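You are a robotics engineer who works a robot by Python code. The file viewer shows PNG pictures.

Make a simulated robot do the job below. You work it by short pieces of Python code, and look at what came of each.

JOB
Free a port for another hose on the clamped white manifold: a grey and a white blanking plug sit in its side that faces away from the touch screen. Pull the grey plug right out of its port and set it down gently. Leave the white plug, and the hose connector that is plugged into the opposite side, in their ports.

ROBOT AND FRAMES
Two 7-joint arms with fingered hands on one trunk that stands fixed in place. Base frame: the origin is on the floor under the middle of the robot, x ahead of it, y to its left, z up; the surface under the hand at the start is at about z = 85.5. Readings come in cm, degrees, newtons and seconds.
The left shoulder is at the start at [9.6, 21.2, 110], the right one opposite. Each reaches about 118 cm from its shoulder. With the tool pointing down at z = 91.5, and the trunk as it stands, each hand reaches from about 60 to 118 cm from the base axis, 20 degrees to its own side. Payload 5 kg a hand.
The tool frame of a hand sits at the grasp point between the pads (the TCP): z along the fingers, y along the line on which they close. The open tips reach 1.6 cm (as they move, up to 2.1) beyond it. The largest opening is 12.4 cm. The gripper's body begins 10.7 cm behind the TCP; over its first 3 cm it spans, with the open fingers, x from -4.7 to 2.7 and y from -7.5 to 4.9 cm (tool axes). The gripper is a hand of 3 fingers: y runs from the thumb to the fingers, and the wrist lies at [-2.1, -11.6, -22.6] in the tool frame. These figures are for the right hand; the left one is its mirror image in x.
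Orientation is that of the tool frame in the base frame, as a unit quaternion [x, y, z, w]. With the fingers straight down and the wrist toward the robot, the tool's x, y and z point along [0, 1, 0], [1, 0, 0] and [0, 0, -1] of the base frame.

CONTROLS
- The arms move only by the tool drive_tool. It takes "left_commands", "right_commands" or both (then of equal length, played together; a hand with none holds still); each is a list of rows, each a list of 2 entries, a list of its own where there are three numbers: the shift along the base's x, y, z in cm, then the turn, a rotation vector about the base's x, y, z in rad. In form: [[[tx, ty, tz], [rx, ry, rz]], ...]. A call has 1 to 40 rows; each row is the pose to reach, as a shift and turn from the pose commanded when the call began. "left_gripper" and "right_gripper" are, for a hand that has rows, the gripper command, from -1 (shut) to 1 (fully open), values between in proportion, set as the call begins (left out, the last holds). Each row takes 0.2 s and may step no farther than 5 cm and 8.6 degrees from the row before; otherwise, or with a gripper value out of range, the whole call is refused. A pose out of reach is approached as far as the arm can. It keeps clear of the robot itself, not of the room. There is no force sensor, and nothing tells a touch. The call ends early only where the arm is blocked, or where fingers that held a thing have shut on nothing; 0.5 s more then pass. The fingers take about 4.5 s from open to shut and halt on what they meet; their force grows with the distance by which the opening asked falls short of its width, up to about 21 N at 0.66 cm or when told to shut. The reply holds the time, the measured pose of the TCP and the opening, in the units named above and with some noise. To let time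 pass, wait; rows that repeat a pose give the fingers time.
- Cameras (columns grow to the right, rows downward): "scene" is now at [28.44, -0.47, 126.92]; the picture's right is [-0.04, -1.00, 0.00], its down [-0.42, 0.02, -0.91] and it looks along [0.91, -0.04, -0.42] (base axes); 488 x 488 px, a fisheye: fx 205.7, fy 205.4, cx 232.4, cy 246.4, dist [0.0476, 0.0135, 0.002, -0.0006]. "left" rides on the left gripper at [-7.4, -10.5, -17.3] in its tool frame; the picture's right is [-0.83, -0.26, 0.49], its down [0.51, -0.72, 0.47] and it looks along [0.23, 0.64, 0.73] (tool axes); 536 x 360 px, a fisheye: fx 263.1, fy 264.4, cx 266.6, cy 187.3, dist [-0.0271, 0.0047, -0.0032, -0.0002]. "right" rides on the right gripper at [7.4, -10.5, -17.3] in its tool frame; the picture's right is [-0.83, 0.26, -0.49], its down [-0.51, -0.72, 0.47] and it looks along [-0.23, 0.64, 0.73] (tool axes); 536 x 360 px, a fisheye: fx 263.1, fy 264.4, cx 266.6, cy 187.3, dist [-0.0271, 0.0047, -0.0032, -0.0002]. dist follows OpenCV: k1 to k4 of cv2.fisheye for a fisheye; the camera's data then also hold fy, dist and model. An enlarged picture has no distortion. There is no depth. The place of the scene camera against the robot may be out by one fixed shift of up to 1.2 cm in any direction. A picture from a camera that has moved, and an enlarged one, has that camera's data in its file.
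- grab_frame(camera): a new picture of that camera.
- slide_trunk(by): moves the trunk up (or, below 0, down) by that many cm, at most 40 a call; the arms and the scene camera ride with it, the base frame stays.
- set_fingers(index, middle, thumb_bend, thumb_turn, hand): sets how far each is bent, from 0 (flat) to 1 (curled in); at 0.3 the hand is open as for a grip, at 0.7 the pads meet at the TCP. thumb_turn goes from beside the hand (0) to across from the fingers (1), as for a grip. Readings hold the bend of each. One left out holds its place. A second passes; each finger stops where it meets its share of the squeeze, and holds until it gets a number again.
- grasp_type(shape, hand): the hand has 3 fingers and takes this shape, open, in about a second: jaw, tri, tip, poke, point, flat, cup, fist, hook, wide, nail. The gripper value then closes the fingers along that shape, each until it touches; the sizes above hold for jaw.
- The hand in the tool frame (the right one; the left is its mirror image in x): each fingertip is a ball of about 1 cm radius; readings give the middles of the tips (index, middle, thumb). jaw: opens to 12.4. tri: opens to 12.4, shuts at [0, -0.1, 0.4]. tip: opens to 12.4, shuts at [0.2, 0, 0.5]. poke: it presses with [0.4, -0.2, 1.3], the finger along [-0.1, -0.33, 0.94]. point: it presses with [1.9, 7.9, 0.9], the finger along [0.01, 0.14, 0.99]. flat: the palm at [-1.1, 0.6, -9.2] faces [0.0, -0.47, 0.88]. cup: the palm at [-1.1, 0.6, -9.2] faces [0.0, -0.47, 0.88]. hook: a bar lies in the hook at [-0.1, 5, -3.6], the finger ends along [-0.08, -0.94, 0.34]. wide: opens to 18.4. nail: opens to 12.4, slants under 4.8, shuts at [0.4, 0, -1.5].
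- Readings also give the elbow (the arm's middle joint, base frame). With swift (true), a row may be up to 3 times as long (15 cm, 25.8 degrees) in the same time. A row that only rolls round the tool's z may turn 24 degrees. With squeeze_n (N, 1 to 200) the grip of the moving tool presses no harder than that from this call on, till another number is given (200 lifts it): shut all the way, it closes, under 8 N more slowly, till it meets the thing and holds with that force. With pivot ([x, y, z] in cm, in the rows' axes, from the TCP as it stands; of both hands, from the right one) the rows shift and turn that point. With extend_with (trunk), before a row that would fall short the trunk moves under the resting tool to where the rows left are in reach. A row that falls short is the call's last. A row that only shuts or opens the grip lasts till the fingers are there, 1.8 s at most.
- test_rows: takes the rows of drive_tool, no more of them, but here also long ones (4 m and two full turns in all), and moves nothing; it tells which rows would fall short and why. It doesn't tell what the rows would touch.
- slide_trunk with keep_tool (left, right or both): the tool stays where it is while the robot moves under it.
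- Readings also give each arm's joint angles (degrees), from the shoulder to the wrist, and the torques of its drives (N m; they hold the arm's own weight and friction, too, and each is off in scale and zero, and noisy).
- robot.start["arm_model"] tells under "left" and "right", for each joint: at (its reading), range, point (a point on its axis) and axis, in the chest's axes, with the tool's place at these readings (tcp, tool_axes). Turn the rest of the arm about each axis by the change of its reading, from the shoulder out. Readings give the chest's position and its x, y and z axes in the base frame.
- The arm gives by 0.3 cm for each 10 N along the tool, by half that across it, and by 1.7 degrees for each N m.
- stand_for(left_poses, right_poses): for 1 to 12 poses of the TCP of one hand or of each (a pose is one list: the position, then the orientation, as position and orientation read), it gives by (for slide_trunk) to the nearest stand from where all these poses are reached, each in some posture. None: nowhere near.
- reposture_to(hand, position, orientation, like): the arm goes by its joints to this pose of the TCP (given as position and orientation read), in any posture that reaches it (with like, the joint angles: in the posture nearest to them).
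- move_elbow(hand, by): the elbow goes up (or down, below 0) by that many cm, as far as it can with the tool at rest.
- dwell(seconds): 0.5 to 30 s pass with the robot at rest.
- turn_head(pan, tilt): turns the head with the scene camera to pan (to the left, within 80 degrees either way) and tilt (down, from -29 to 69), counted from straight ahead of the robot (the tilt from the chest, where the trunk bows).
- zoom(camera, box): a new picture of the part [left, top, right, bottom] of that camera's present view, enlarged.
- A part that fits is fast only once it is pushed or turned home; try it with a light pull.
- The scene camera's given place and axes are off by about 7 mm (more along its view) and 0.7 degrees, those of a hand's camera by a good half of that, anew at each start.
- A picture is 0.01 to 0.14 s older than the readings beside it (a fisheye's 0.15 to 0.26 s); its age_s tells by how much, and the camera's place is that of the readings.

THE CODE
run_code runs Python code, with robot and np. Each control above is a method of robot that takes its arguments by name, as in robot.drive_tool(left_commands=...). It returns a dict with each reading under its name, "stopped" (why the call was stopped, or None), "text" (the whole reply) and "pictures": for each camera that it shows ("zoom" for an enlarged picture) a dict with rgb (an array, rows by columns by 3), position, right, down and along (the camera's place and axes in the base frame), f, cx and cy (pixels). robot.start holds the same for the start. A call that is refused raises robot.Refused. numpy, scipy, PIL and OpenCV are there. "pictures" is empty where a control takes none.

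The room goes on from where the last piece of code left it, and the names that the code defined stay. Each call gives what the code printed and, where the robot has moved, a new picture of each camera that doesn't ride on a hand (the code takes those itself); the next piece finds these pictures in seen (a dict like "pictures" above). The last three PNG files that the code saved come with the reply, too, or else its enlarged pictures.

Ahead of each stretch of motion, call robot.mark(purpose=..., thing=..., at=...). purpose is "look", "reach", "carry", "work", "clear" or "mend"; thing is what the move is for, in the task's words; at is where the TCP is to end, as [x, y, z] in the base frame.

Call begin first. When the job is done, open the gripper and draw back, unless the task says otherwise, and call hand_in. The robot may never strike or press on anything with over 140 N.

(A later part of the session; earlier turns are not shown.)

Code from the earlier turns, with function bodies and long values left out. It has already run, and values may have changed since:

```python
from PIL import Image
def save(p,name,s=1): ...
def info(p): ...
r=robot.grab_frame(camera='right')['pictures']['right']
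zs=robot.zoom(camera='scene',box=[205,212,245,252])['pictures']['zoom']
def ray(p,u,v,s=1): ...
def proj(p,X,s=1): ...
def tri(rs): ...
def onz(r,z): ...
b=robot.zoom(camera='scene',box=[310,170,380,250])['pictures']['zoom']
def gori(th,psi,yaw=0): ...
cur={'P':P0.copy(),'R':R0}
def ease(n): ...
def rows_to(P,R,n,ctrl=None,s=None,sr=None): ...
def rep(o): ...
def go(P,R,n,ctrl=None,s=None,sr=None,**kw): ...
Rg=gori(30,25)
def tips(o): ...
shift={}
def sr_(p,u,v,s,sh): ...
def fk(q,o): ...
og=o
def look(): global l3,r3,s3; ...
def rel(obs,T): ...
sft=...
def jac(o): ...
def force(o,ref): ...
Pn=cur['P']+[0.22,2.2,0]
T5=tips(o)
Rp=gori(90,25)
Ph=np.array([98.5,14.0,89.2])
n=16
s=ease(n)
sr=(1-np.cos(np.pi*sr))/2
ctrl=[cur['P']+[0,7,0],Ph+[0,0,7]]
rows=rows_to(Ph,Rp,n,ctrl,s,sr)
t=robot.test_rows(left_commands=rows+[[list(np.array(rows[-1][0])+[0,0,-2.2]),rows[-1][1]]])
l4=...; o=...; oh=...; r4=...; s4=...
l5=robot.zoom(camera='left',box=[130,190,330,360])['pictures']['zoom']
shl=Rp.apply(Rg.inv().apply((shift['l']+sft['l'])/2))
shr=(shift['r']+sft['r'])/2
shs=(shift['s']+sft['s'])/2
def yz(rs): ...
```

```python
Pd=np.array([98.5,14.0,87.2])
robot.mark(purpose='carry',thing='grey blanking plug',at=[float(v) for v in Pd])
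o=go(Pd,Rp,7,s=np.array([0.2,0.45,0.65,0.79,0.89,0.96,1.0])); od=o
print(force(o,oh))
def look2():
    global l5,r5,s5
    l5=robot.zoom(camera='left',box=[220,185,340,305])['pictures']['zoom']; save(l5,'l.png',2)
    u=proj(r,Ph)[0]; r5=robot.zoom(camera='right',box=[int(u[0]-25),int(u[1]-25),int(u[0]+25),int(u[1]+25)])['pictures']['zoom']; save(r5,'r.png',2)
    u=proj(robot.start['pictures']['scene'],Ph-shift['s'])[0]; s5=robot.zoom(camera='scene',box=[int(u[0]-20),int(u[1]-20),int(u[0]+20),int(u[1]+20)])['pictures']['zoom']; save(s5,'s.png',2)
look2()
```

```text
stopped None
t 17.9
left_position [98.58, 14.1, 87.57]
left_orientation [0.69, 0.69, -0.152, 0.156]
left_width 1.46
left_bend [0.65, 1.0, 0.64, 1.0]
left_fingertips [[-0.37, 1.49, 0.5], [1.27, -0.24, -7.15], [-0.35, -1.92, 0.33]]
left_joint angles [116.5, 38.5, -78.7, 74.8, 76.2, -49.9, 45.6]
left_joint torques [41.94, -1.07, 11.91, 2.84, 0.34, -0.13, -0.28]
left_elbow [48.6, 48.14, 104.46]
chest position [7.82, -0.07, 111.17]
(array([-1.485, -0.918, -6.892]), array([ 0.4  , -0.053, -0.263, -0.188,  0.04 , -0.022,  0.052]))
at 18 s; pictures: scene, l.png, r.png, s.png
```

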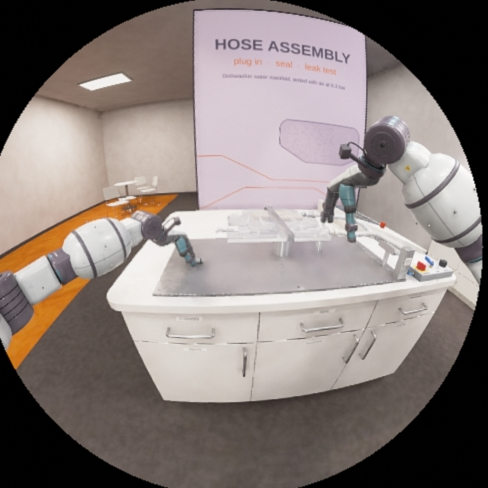

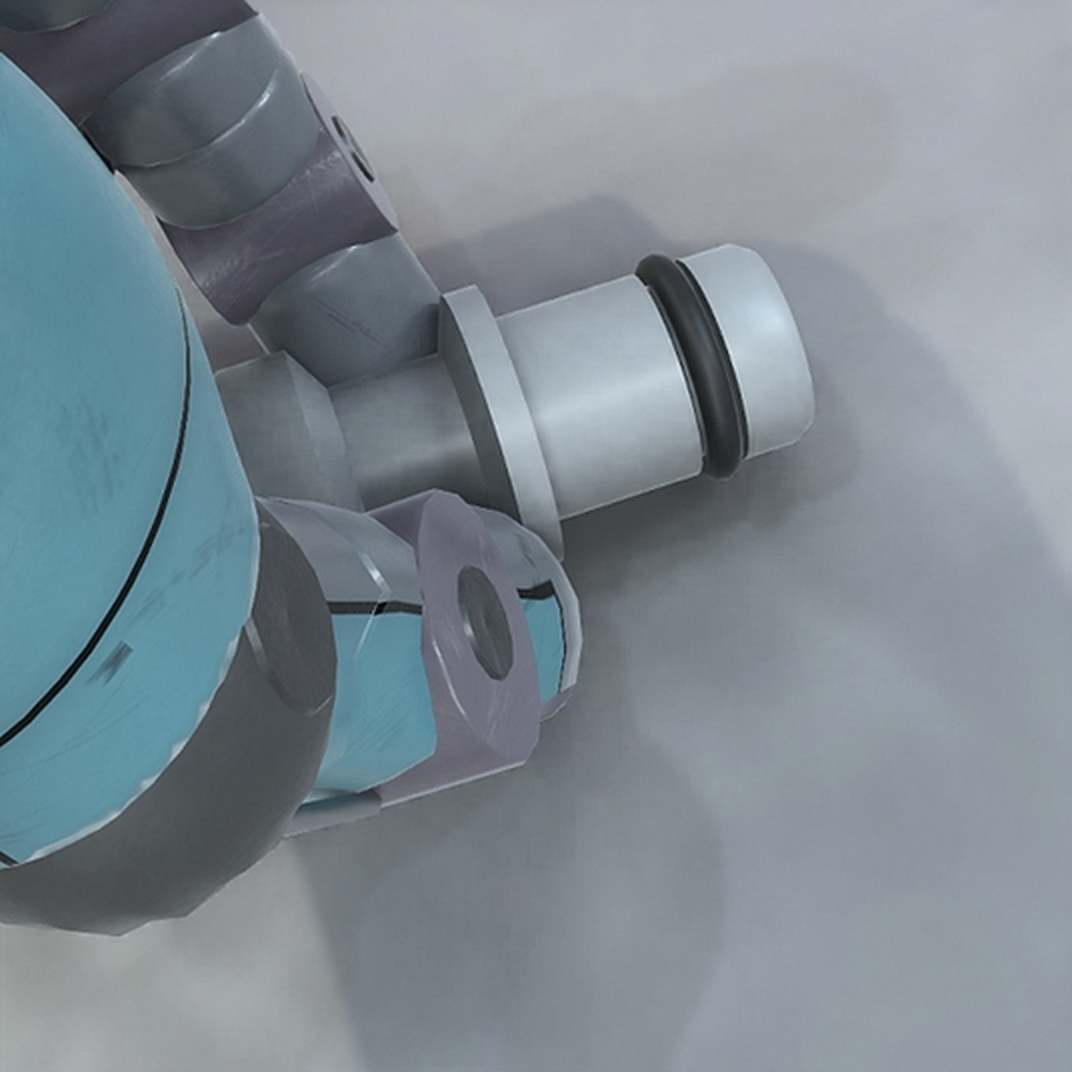

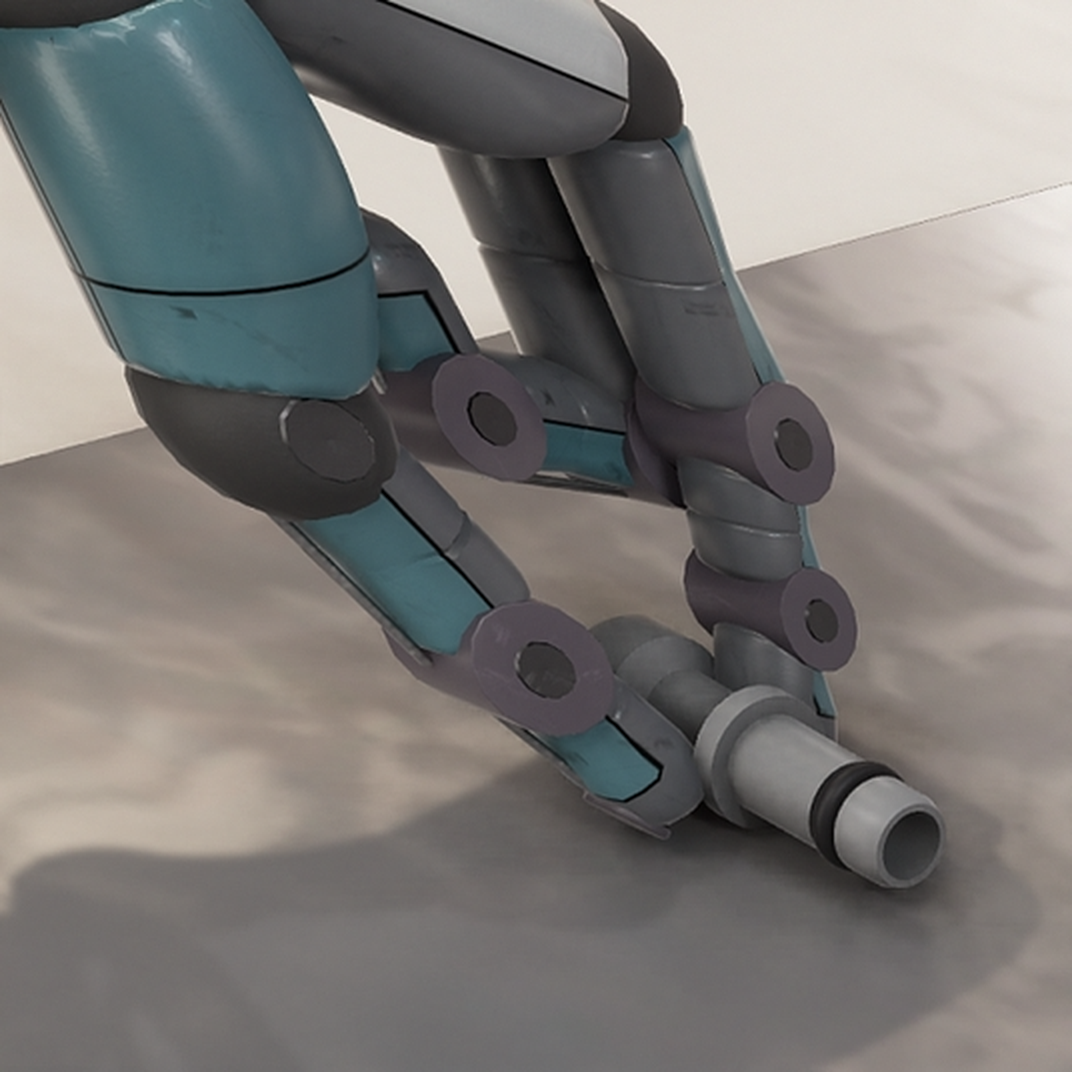

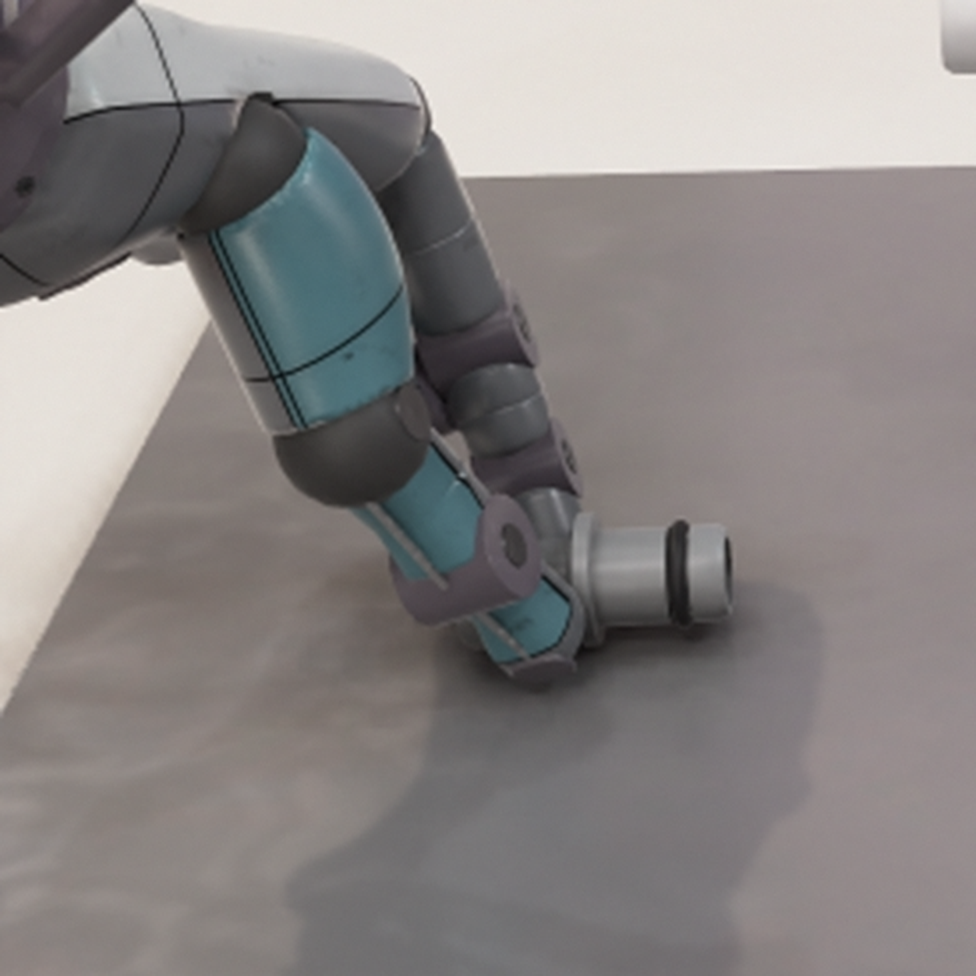

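```python
Pe=np.array([91.0,19.0,104.0])
robot.mark(purpose='clear',thing='grey blanking plug',at=[float(v) for v in Pe])
o=go(Pd+[0,0,0.35],Rp,6,s=np.array([0.8,1,1,1,1,1]),left_gripper=-0.2)
print(force(o,oh)); look2()
```

```text
stopped None
t 19.6
left_position [98.64, 13.98, 87.67]
left_orientation [0.69, 0.69, -0.153, 0.155]
left_width 6.46
left_bend [0.48, 0.93, 0.5, 1.0]
left_fingertips [[0.07, 4.3, 0.33], [1.32, -0.59, -5.72], [0.1, -4.39, 0.19]]
left_joint angles [116.7, 38.3, -78.6, 74.6, 76.4, -50.3, 45.6]
left_joint torques [44.65, -0.02, 14.2, 0.92, 0.03, 0.31, -0.37]
left_elbow [48.6, 48.21, 104.52]
chest position [7.87, -0.03, 111.19]
(array([ 0.096,  0.963, -4.034]), array([ 0.211, -0.801,  0.173, -0.934,  0.159, -0.048, -0.088]))
at 20 s; pictures: scene, l.png, r.png, s.png
```

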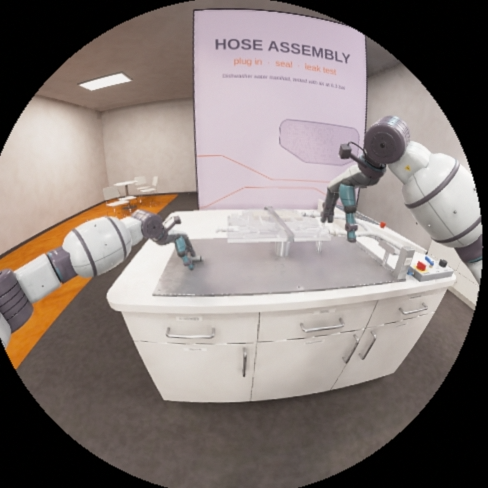

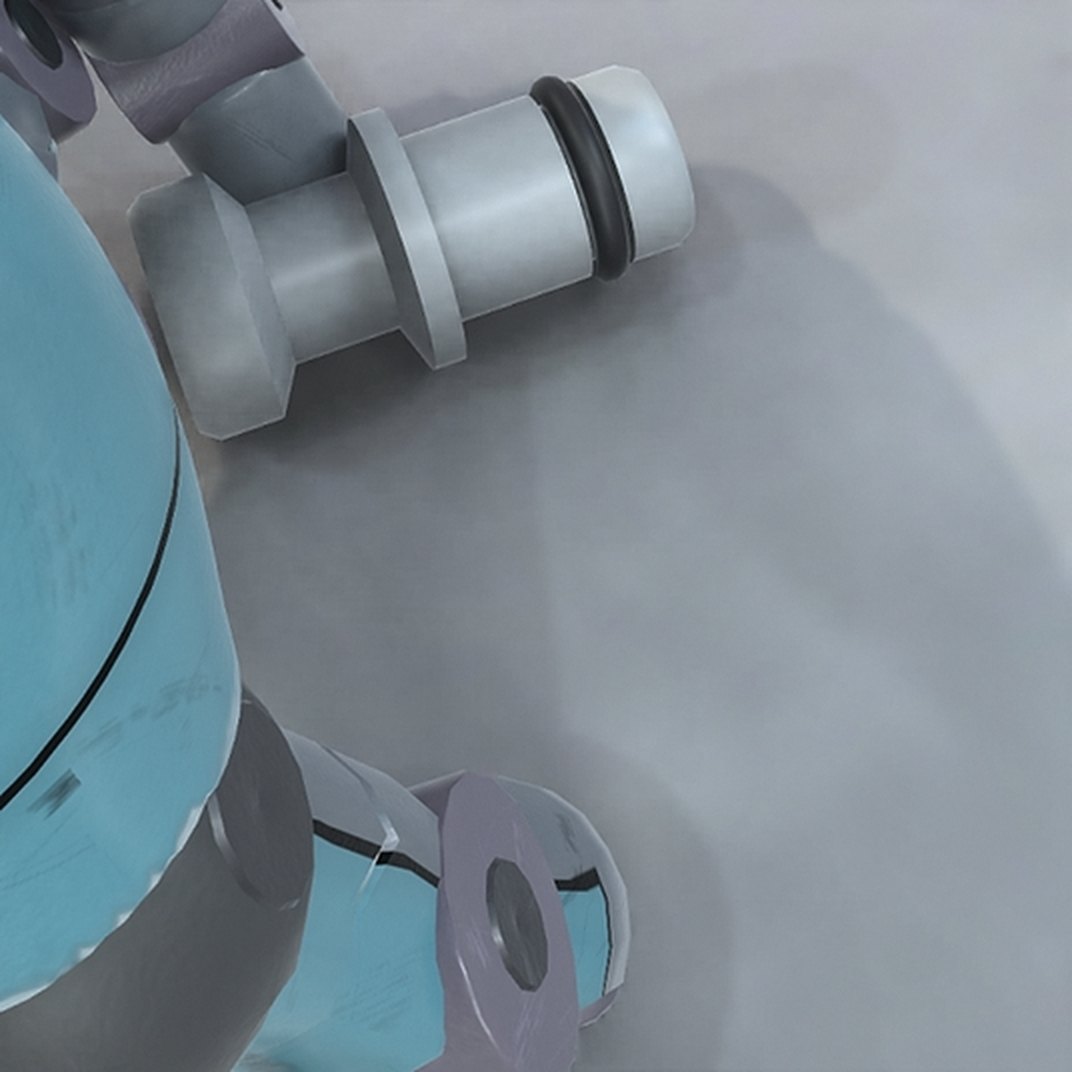

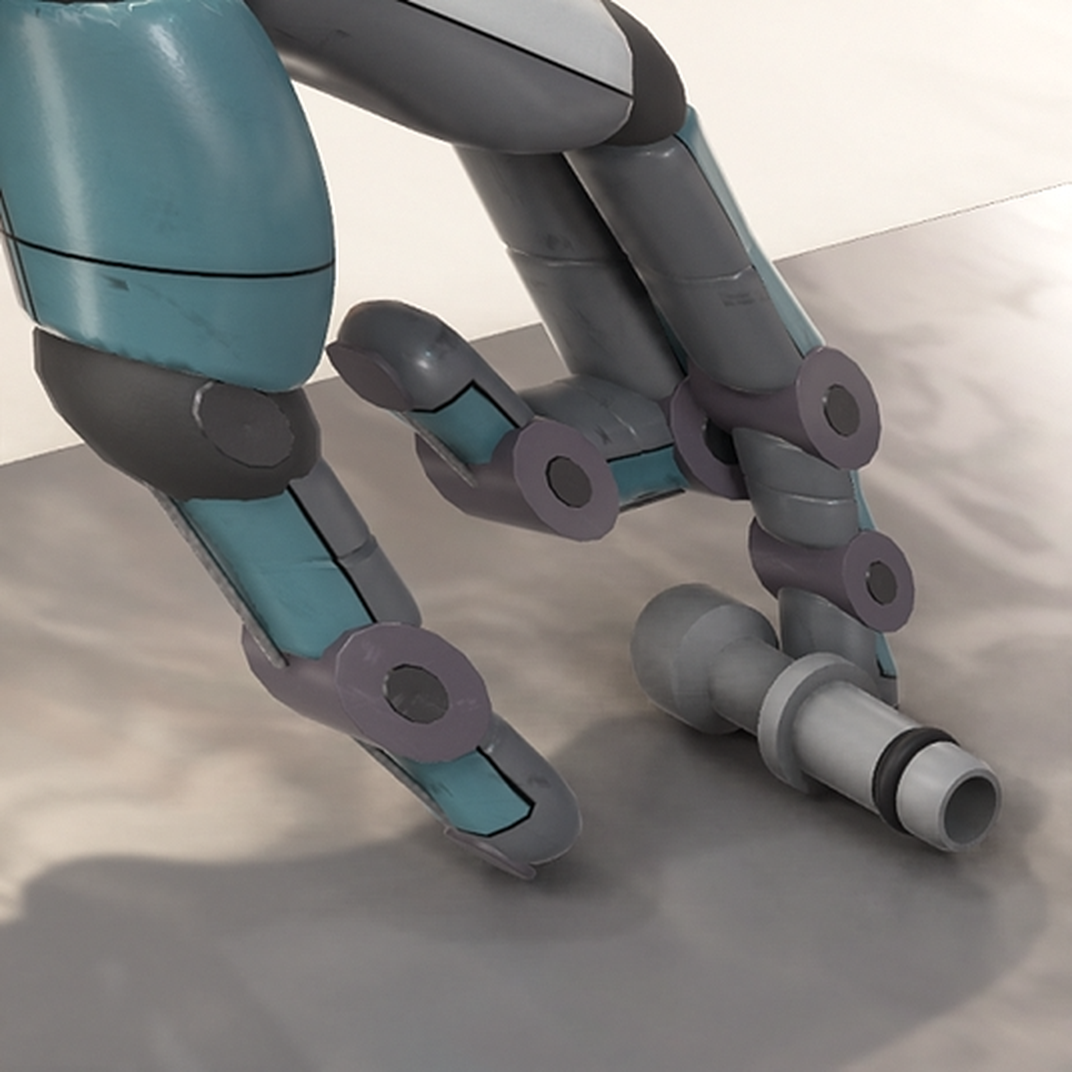

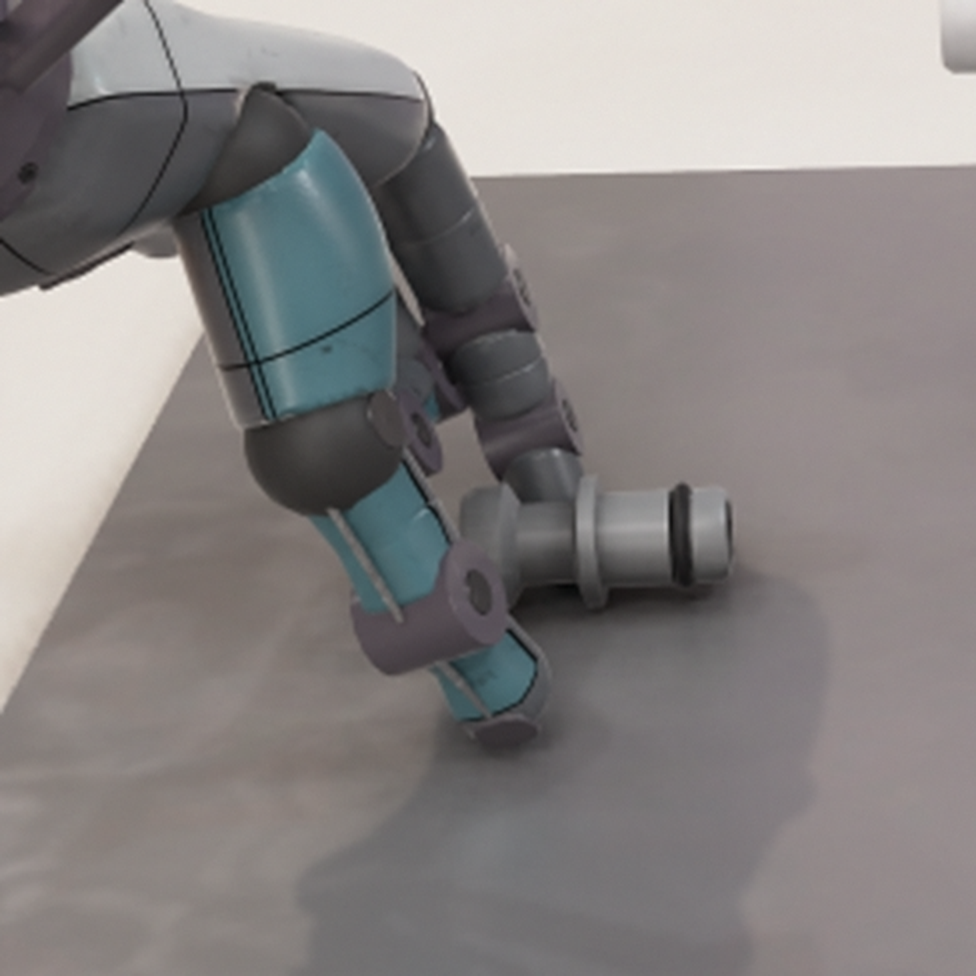

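```python
o=robot.dwell(seconds=0.5); rep(o); look2()
```

```text
stopped None
t 20.8
left_position [98.5, 14.12, 87.67]
left_orientation [0.69, 0.69, -0.155, 0.154]
left_width 4.96
left_bend [0.54, 0.93, 0.55, 1.0]
left_fingertips [[-0.05, 3.44, 0.53], [1.32, -0.59, -5.72], [-0.09, -3.67, 0.4]]
left_joint angles [116.7, 38.3, -78.6, 74.6, 76.6, -50.6, 45.5]
left_joint torques [45.34, 0.62, 14.12, 0.23, -0.25, 0.76, -0.31]
left_elbow [48.6, 48.21, 104.52]
chest position [7.83, -0.03, 111.19]
at 21 s; pictures: scene, l.png, r.png, s.png
```

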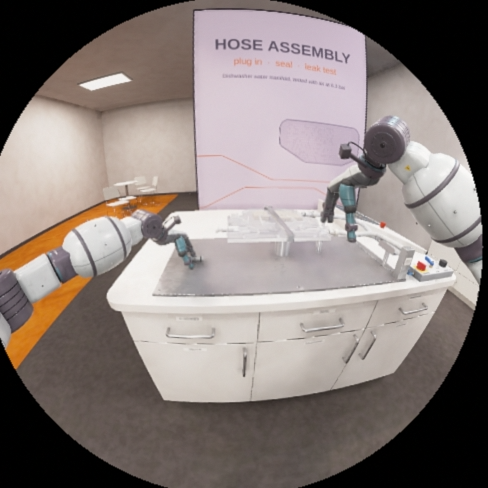

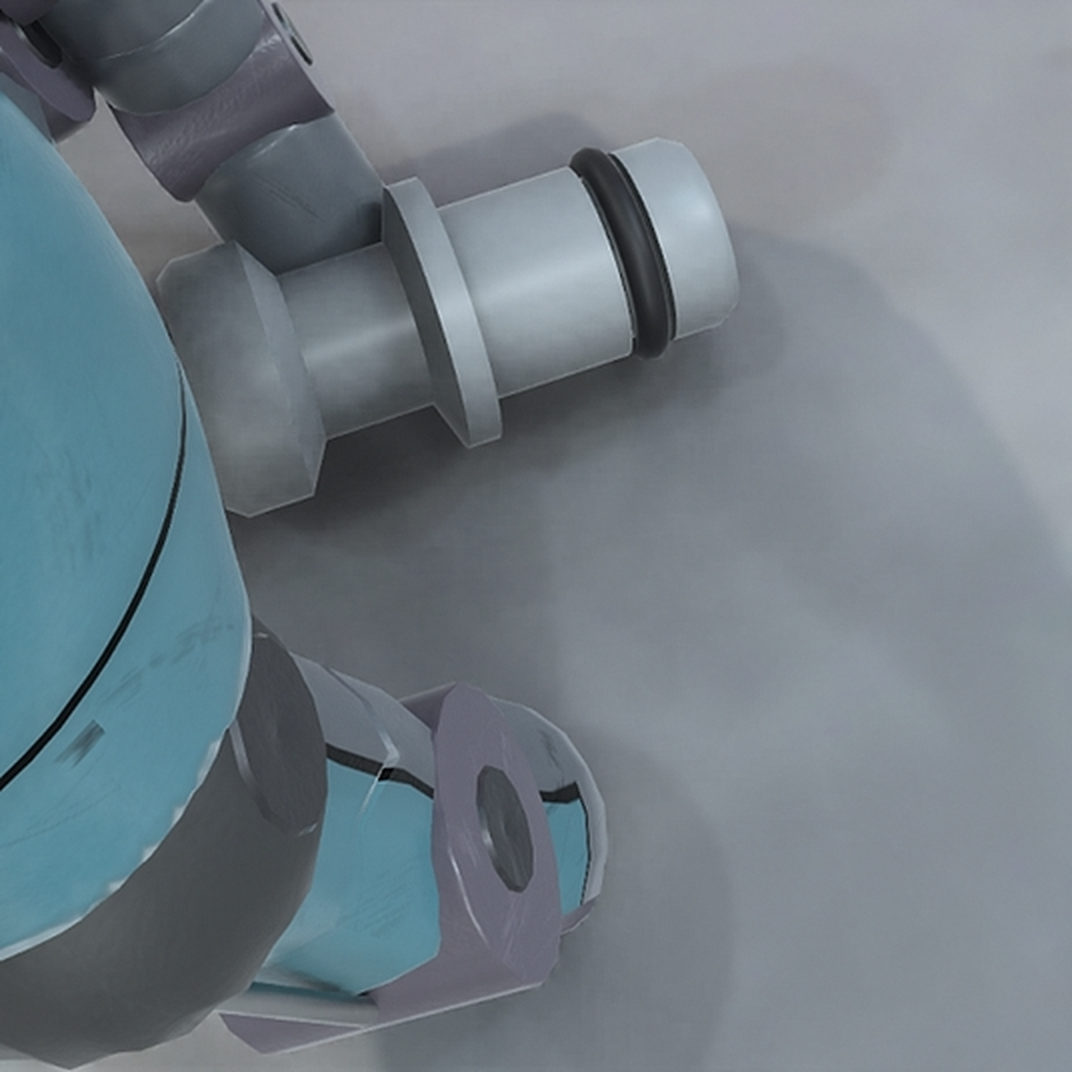

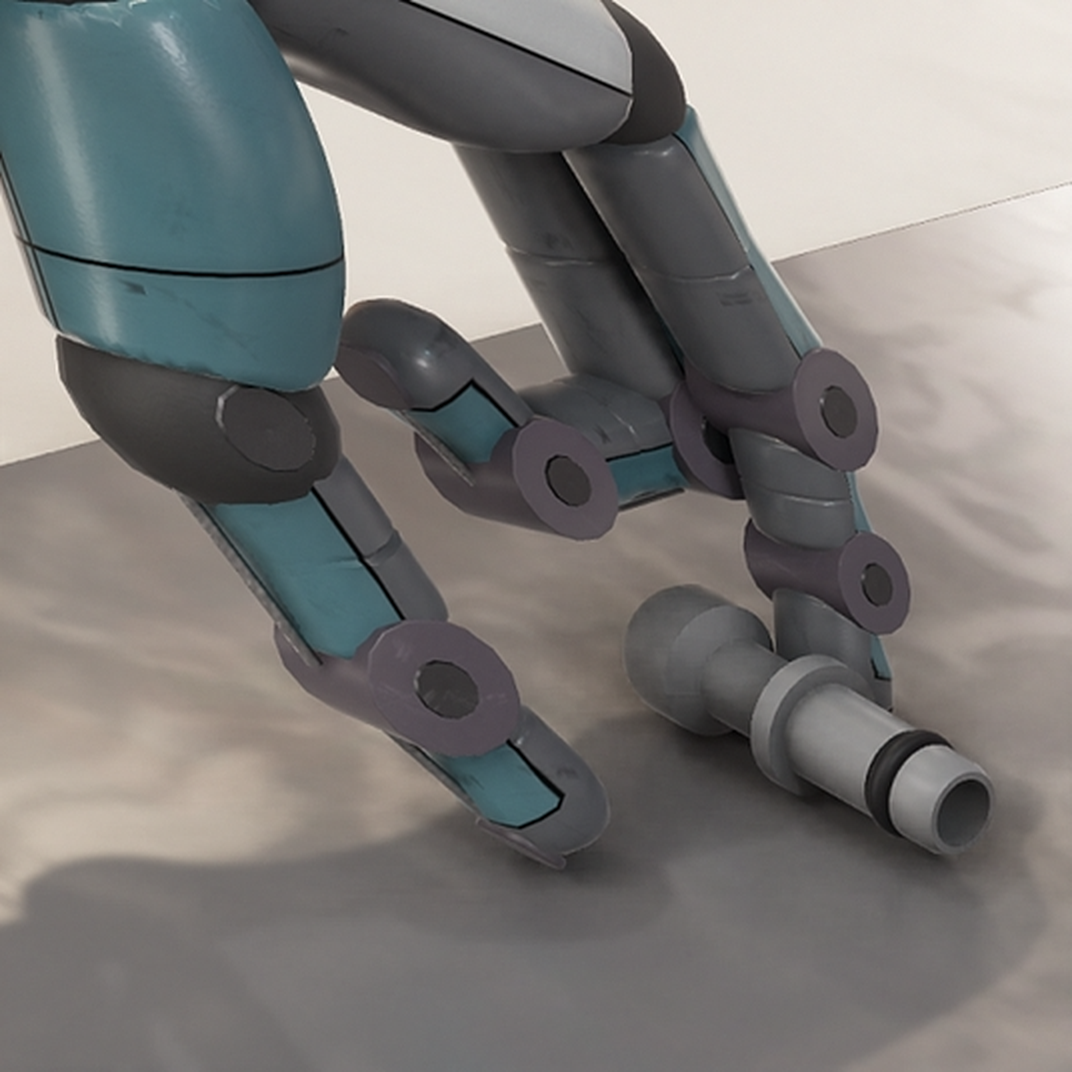

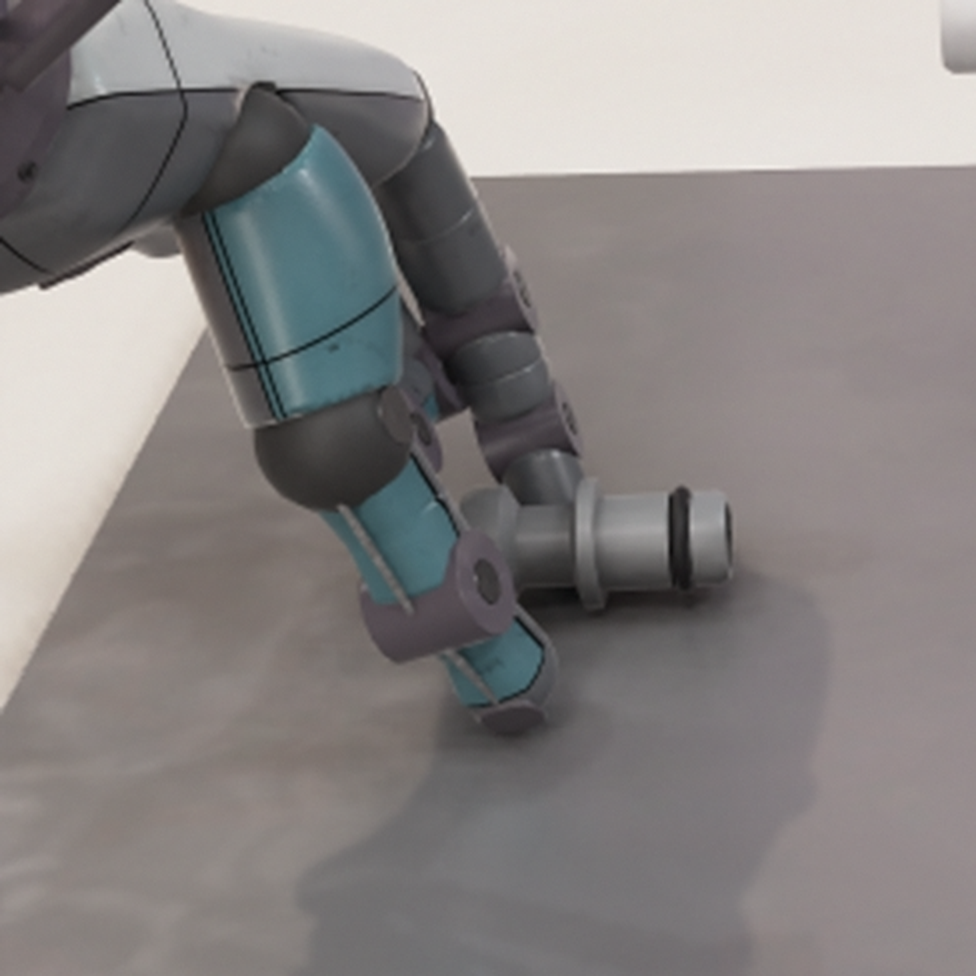

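```python
o=go(cur['P']+[1.3,0,0],Rp,4); look2()
```

```text
stopped None
t 22.0
left_position [99.73, 13.95, 87.8]
left_orientation [0.691, 0.69, -0.155, 0.153]
left_width 4.95
left_bend [0.53, 0.93, 0.53, 1.0]
left_fingertips [[-0.05, 3.44, 0.53], [1.32, -0.59, -5.72], [0.02, -3.72, 0.34]]
left_joint angles [116.7, 36.9, -78.1, 71.7, 77.4, -50.6, 43.6]
left_joint torques [47.44, -0.88, 15.11, 0.86, 0.09, 1.12, -0.14]
left_elbow [49.56, 47.03, 104.63]
chest position [7.86, -0.02, 111.19]
at 22 s; pictures: scene, l.png, r.png, s.png
```

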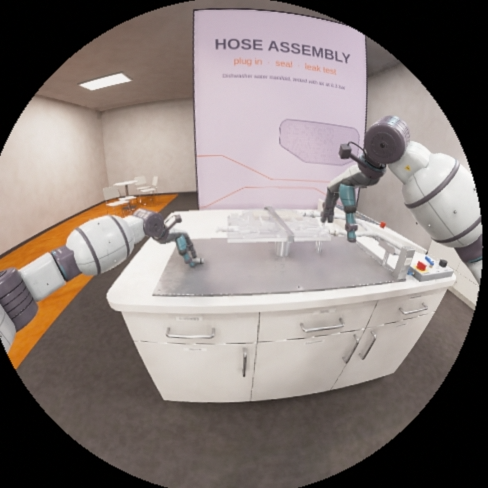

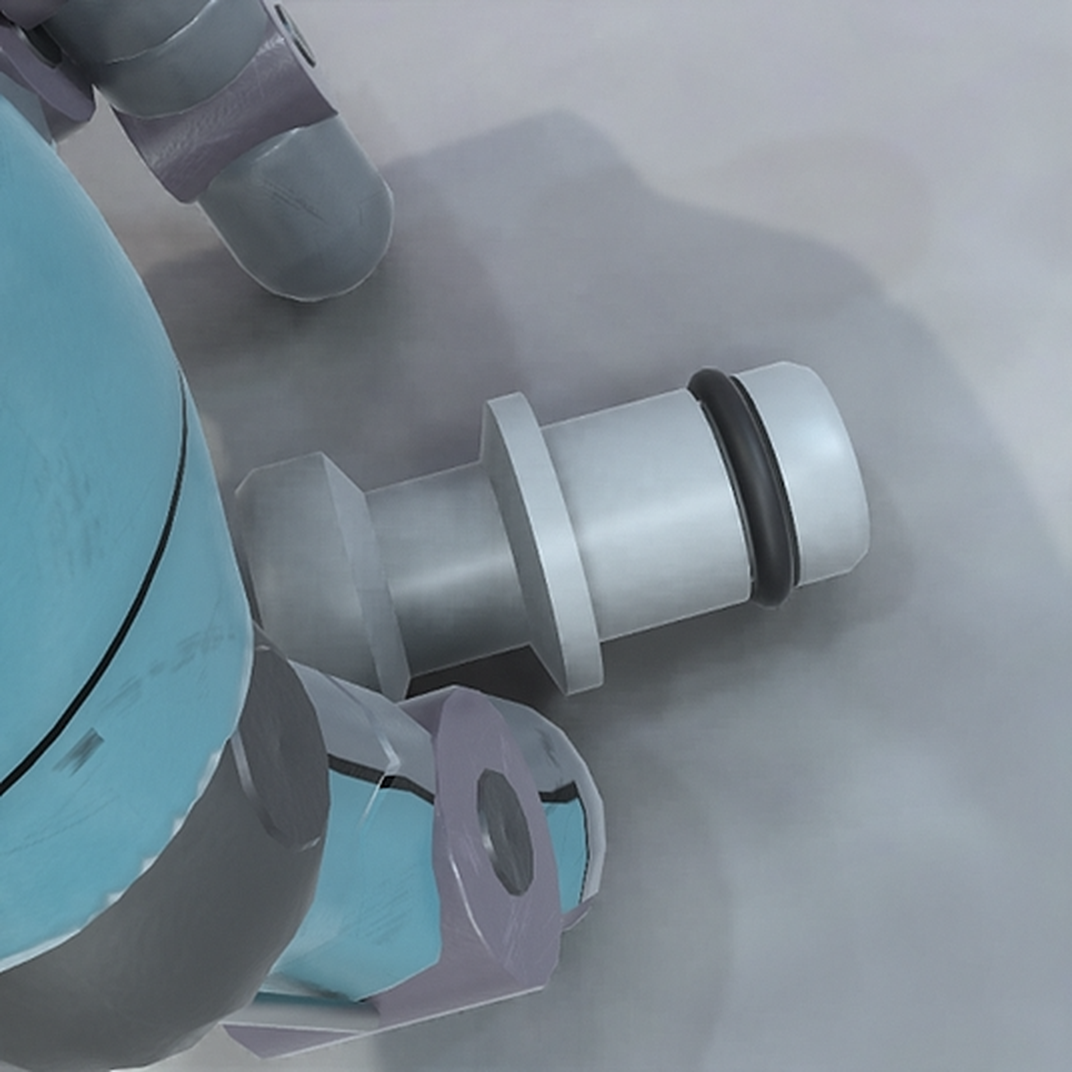

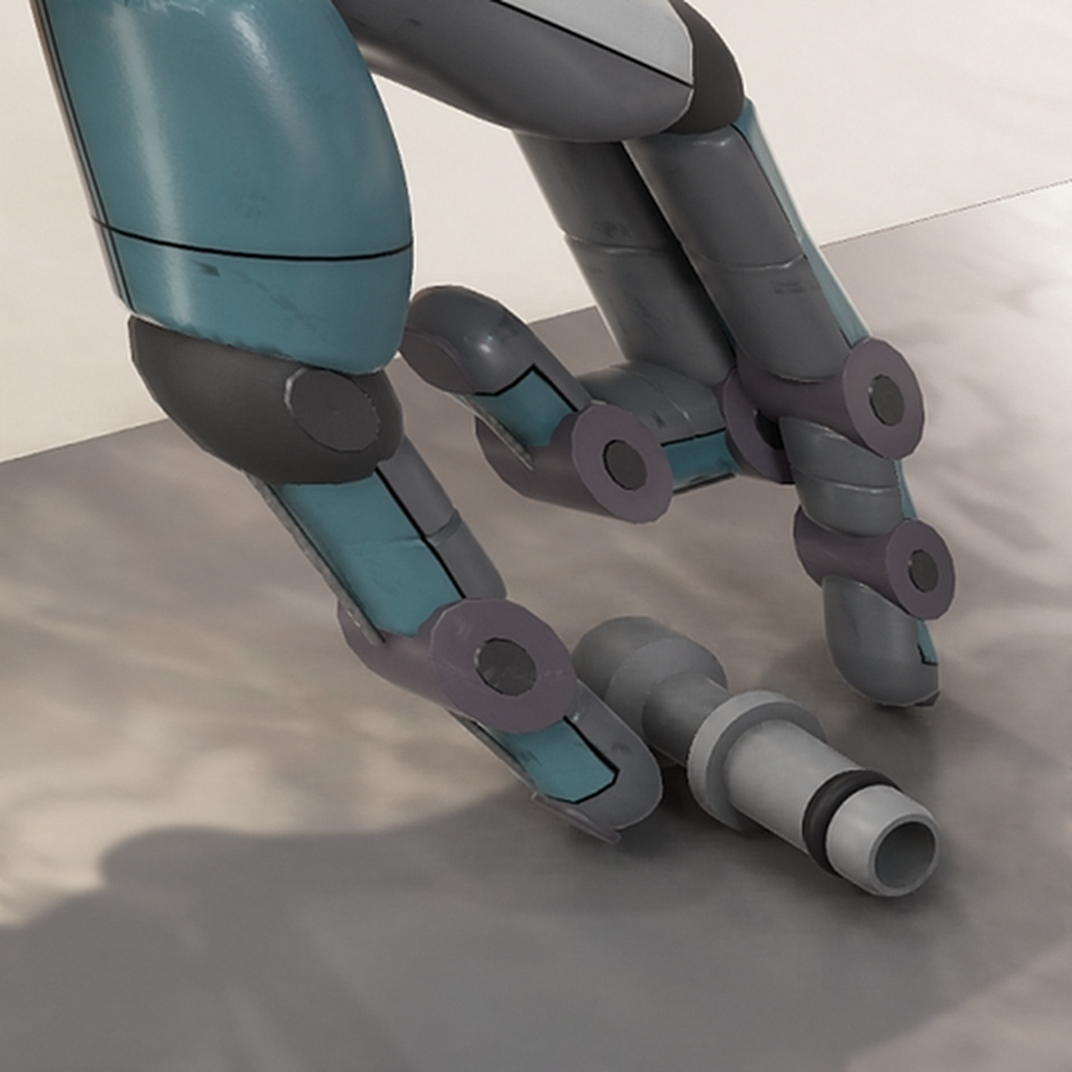

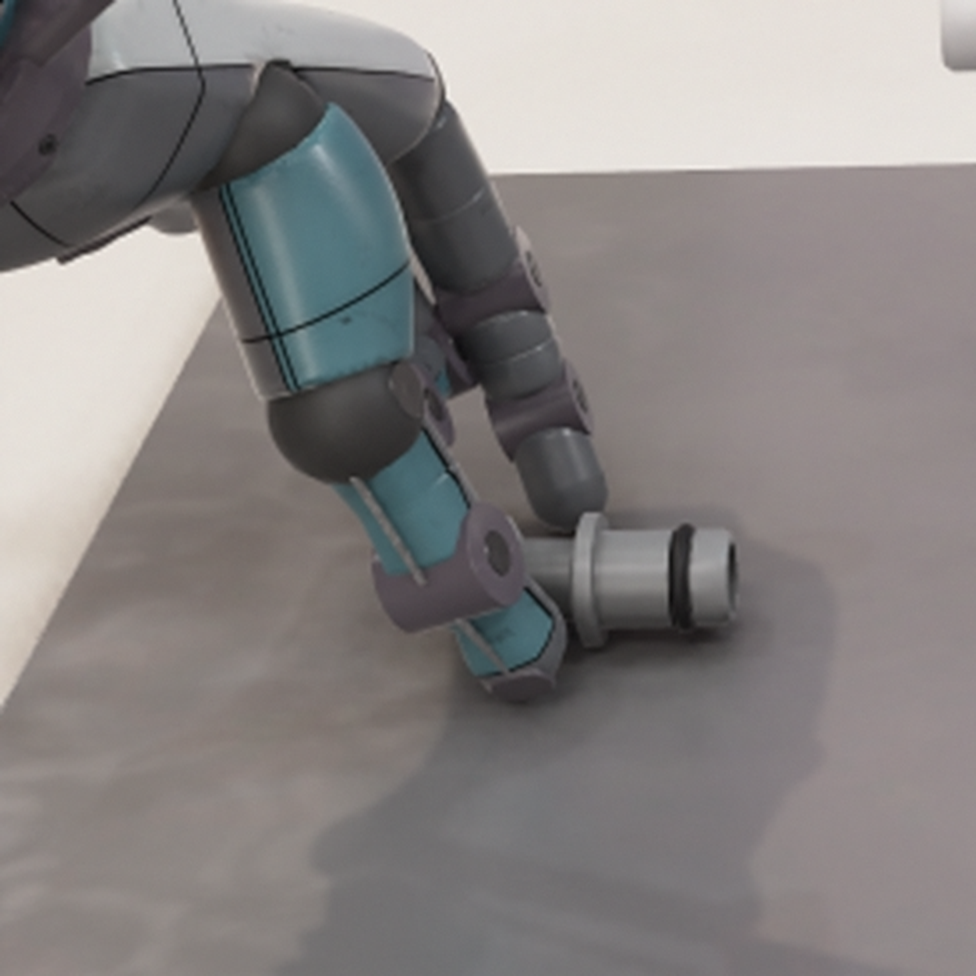

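```python
ims=[]
def zl_(): return robot.zoom(camera='left',box=[220,185,340,305])['pictures']['zoom']
ims.append(zl_())
o=robot.dwell(seconds=0.7); print(o['t'],o['left_position']); ims.append(zl_())
o=robot.dwell(seconds=0.7); print(o['t'],o['left_position']); ims.append(zl_())
look2()
Image.fromarray(np.hstack([i['rgb'] for i in ims]).astype(np.uint8)).save('seq.png')
```

```text
22.7 [99.8, 13.91, 87.76]
23.4 [99.88, 13.99, 87.58]
at 23 s; pictures: scene, r.png, s.png, seq.png
```

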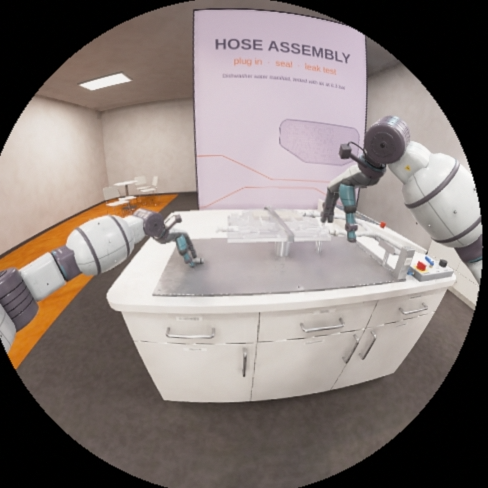

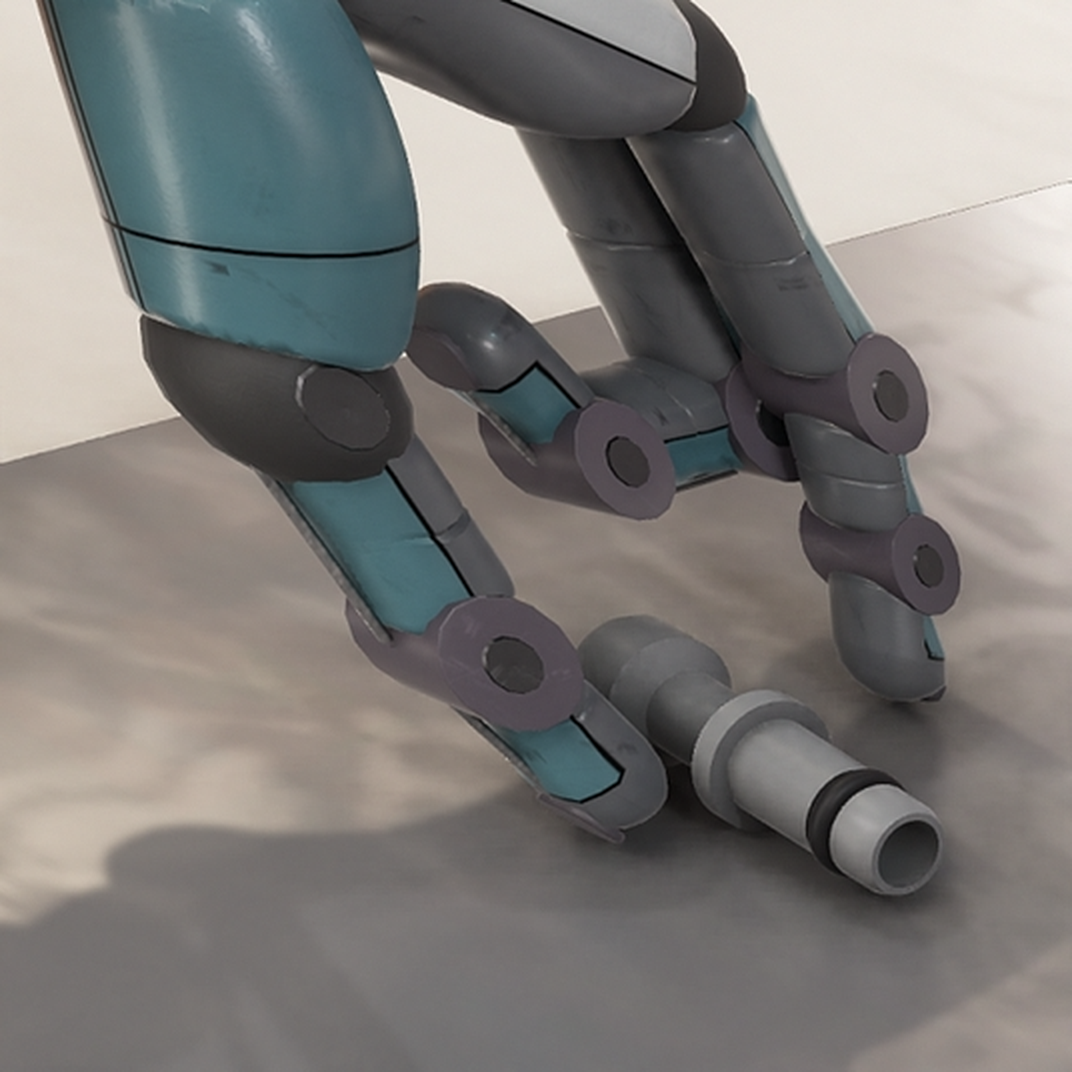

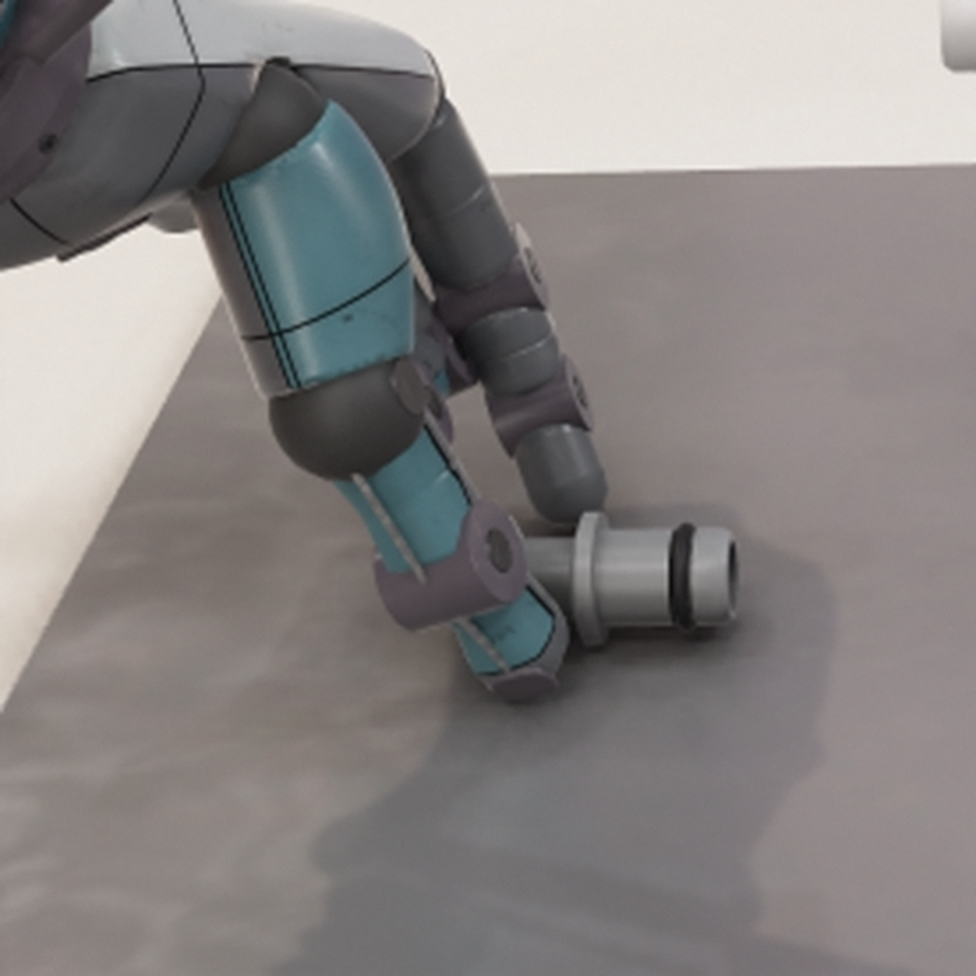

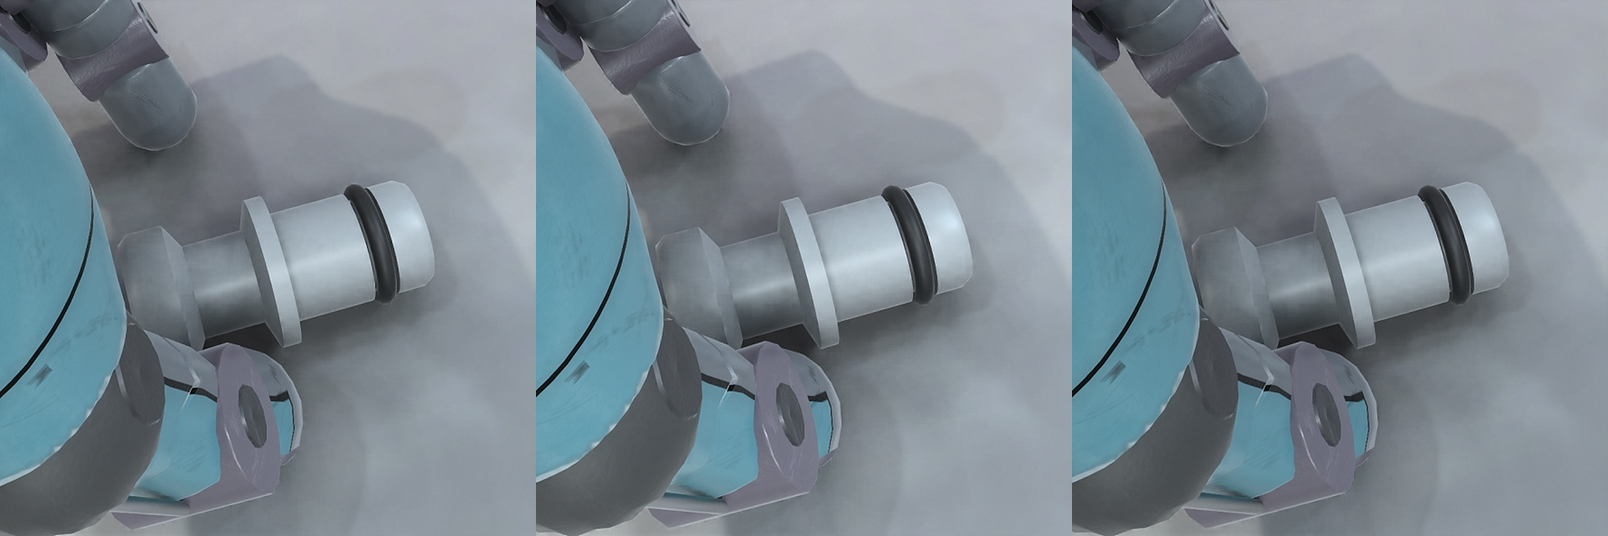

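```python
Pe=np.array([88.0,21.0,106.0])
robot.mark(purpose='clear',thing='grey blanking plug',at=[float(v) for v in Pe])
o=go(Pe,Rp,12,ctrl=[cur['P']+[-0.5,0.5,12]],left_gripper=1)
sA=robot.zoom(camera='scene',box=[180,190,350,300])['pictures']['zoom']; save(sA,'s.png',2)
rA=robot.zoom(camera='right',box=[70,20,200,120])['pictures']['zoom']; save(rA,'r.png',2)
b2=robot.zoom(camera='scene',box=[310,170,380,250])['pictures']['zoom']
zs2=robot.zoom(camera='scene',box=[205,212,245,252])['pictures']['zoom']
Image.fromarray(np.vstack([np.hstack([b['rgb'],b2['rgb']]),np.hstack([zs['rgb'],zs2['rgb']])]).astype(np.uint8)).save('cmp.png')
```

```text
stopped None
t 26.2
left_position [87.75, 21.11, 105.93]
left_orientation [0.69, 0.69, -0.154, 0.154]
left_width 11.15
left_bend [0.3, 0.93, 0.34, 0.97]
left_fingertips [[0.05, 7.1, 0.37], [1.32, -0.59, -5.72], [-0.04, -7.16, 0.19]]
left_joint angles [127.1, 52.1, -73.6, 91.6, 83.5, -64.7, 49.1]
left_joint torques [41.25, -2.69, 18.0, -1.02, 0.05, 1.08, -0.01]
left_elbow [41.77, 56.99, 111.88]
chest position [7.9, -0.02, 111.16]
at 28 s; pictures: scene, s.png, r.png, cmp.png
```

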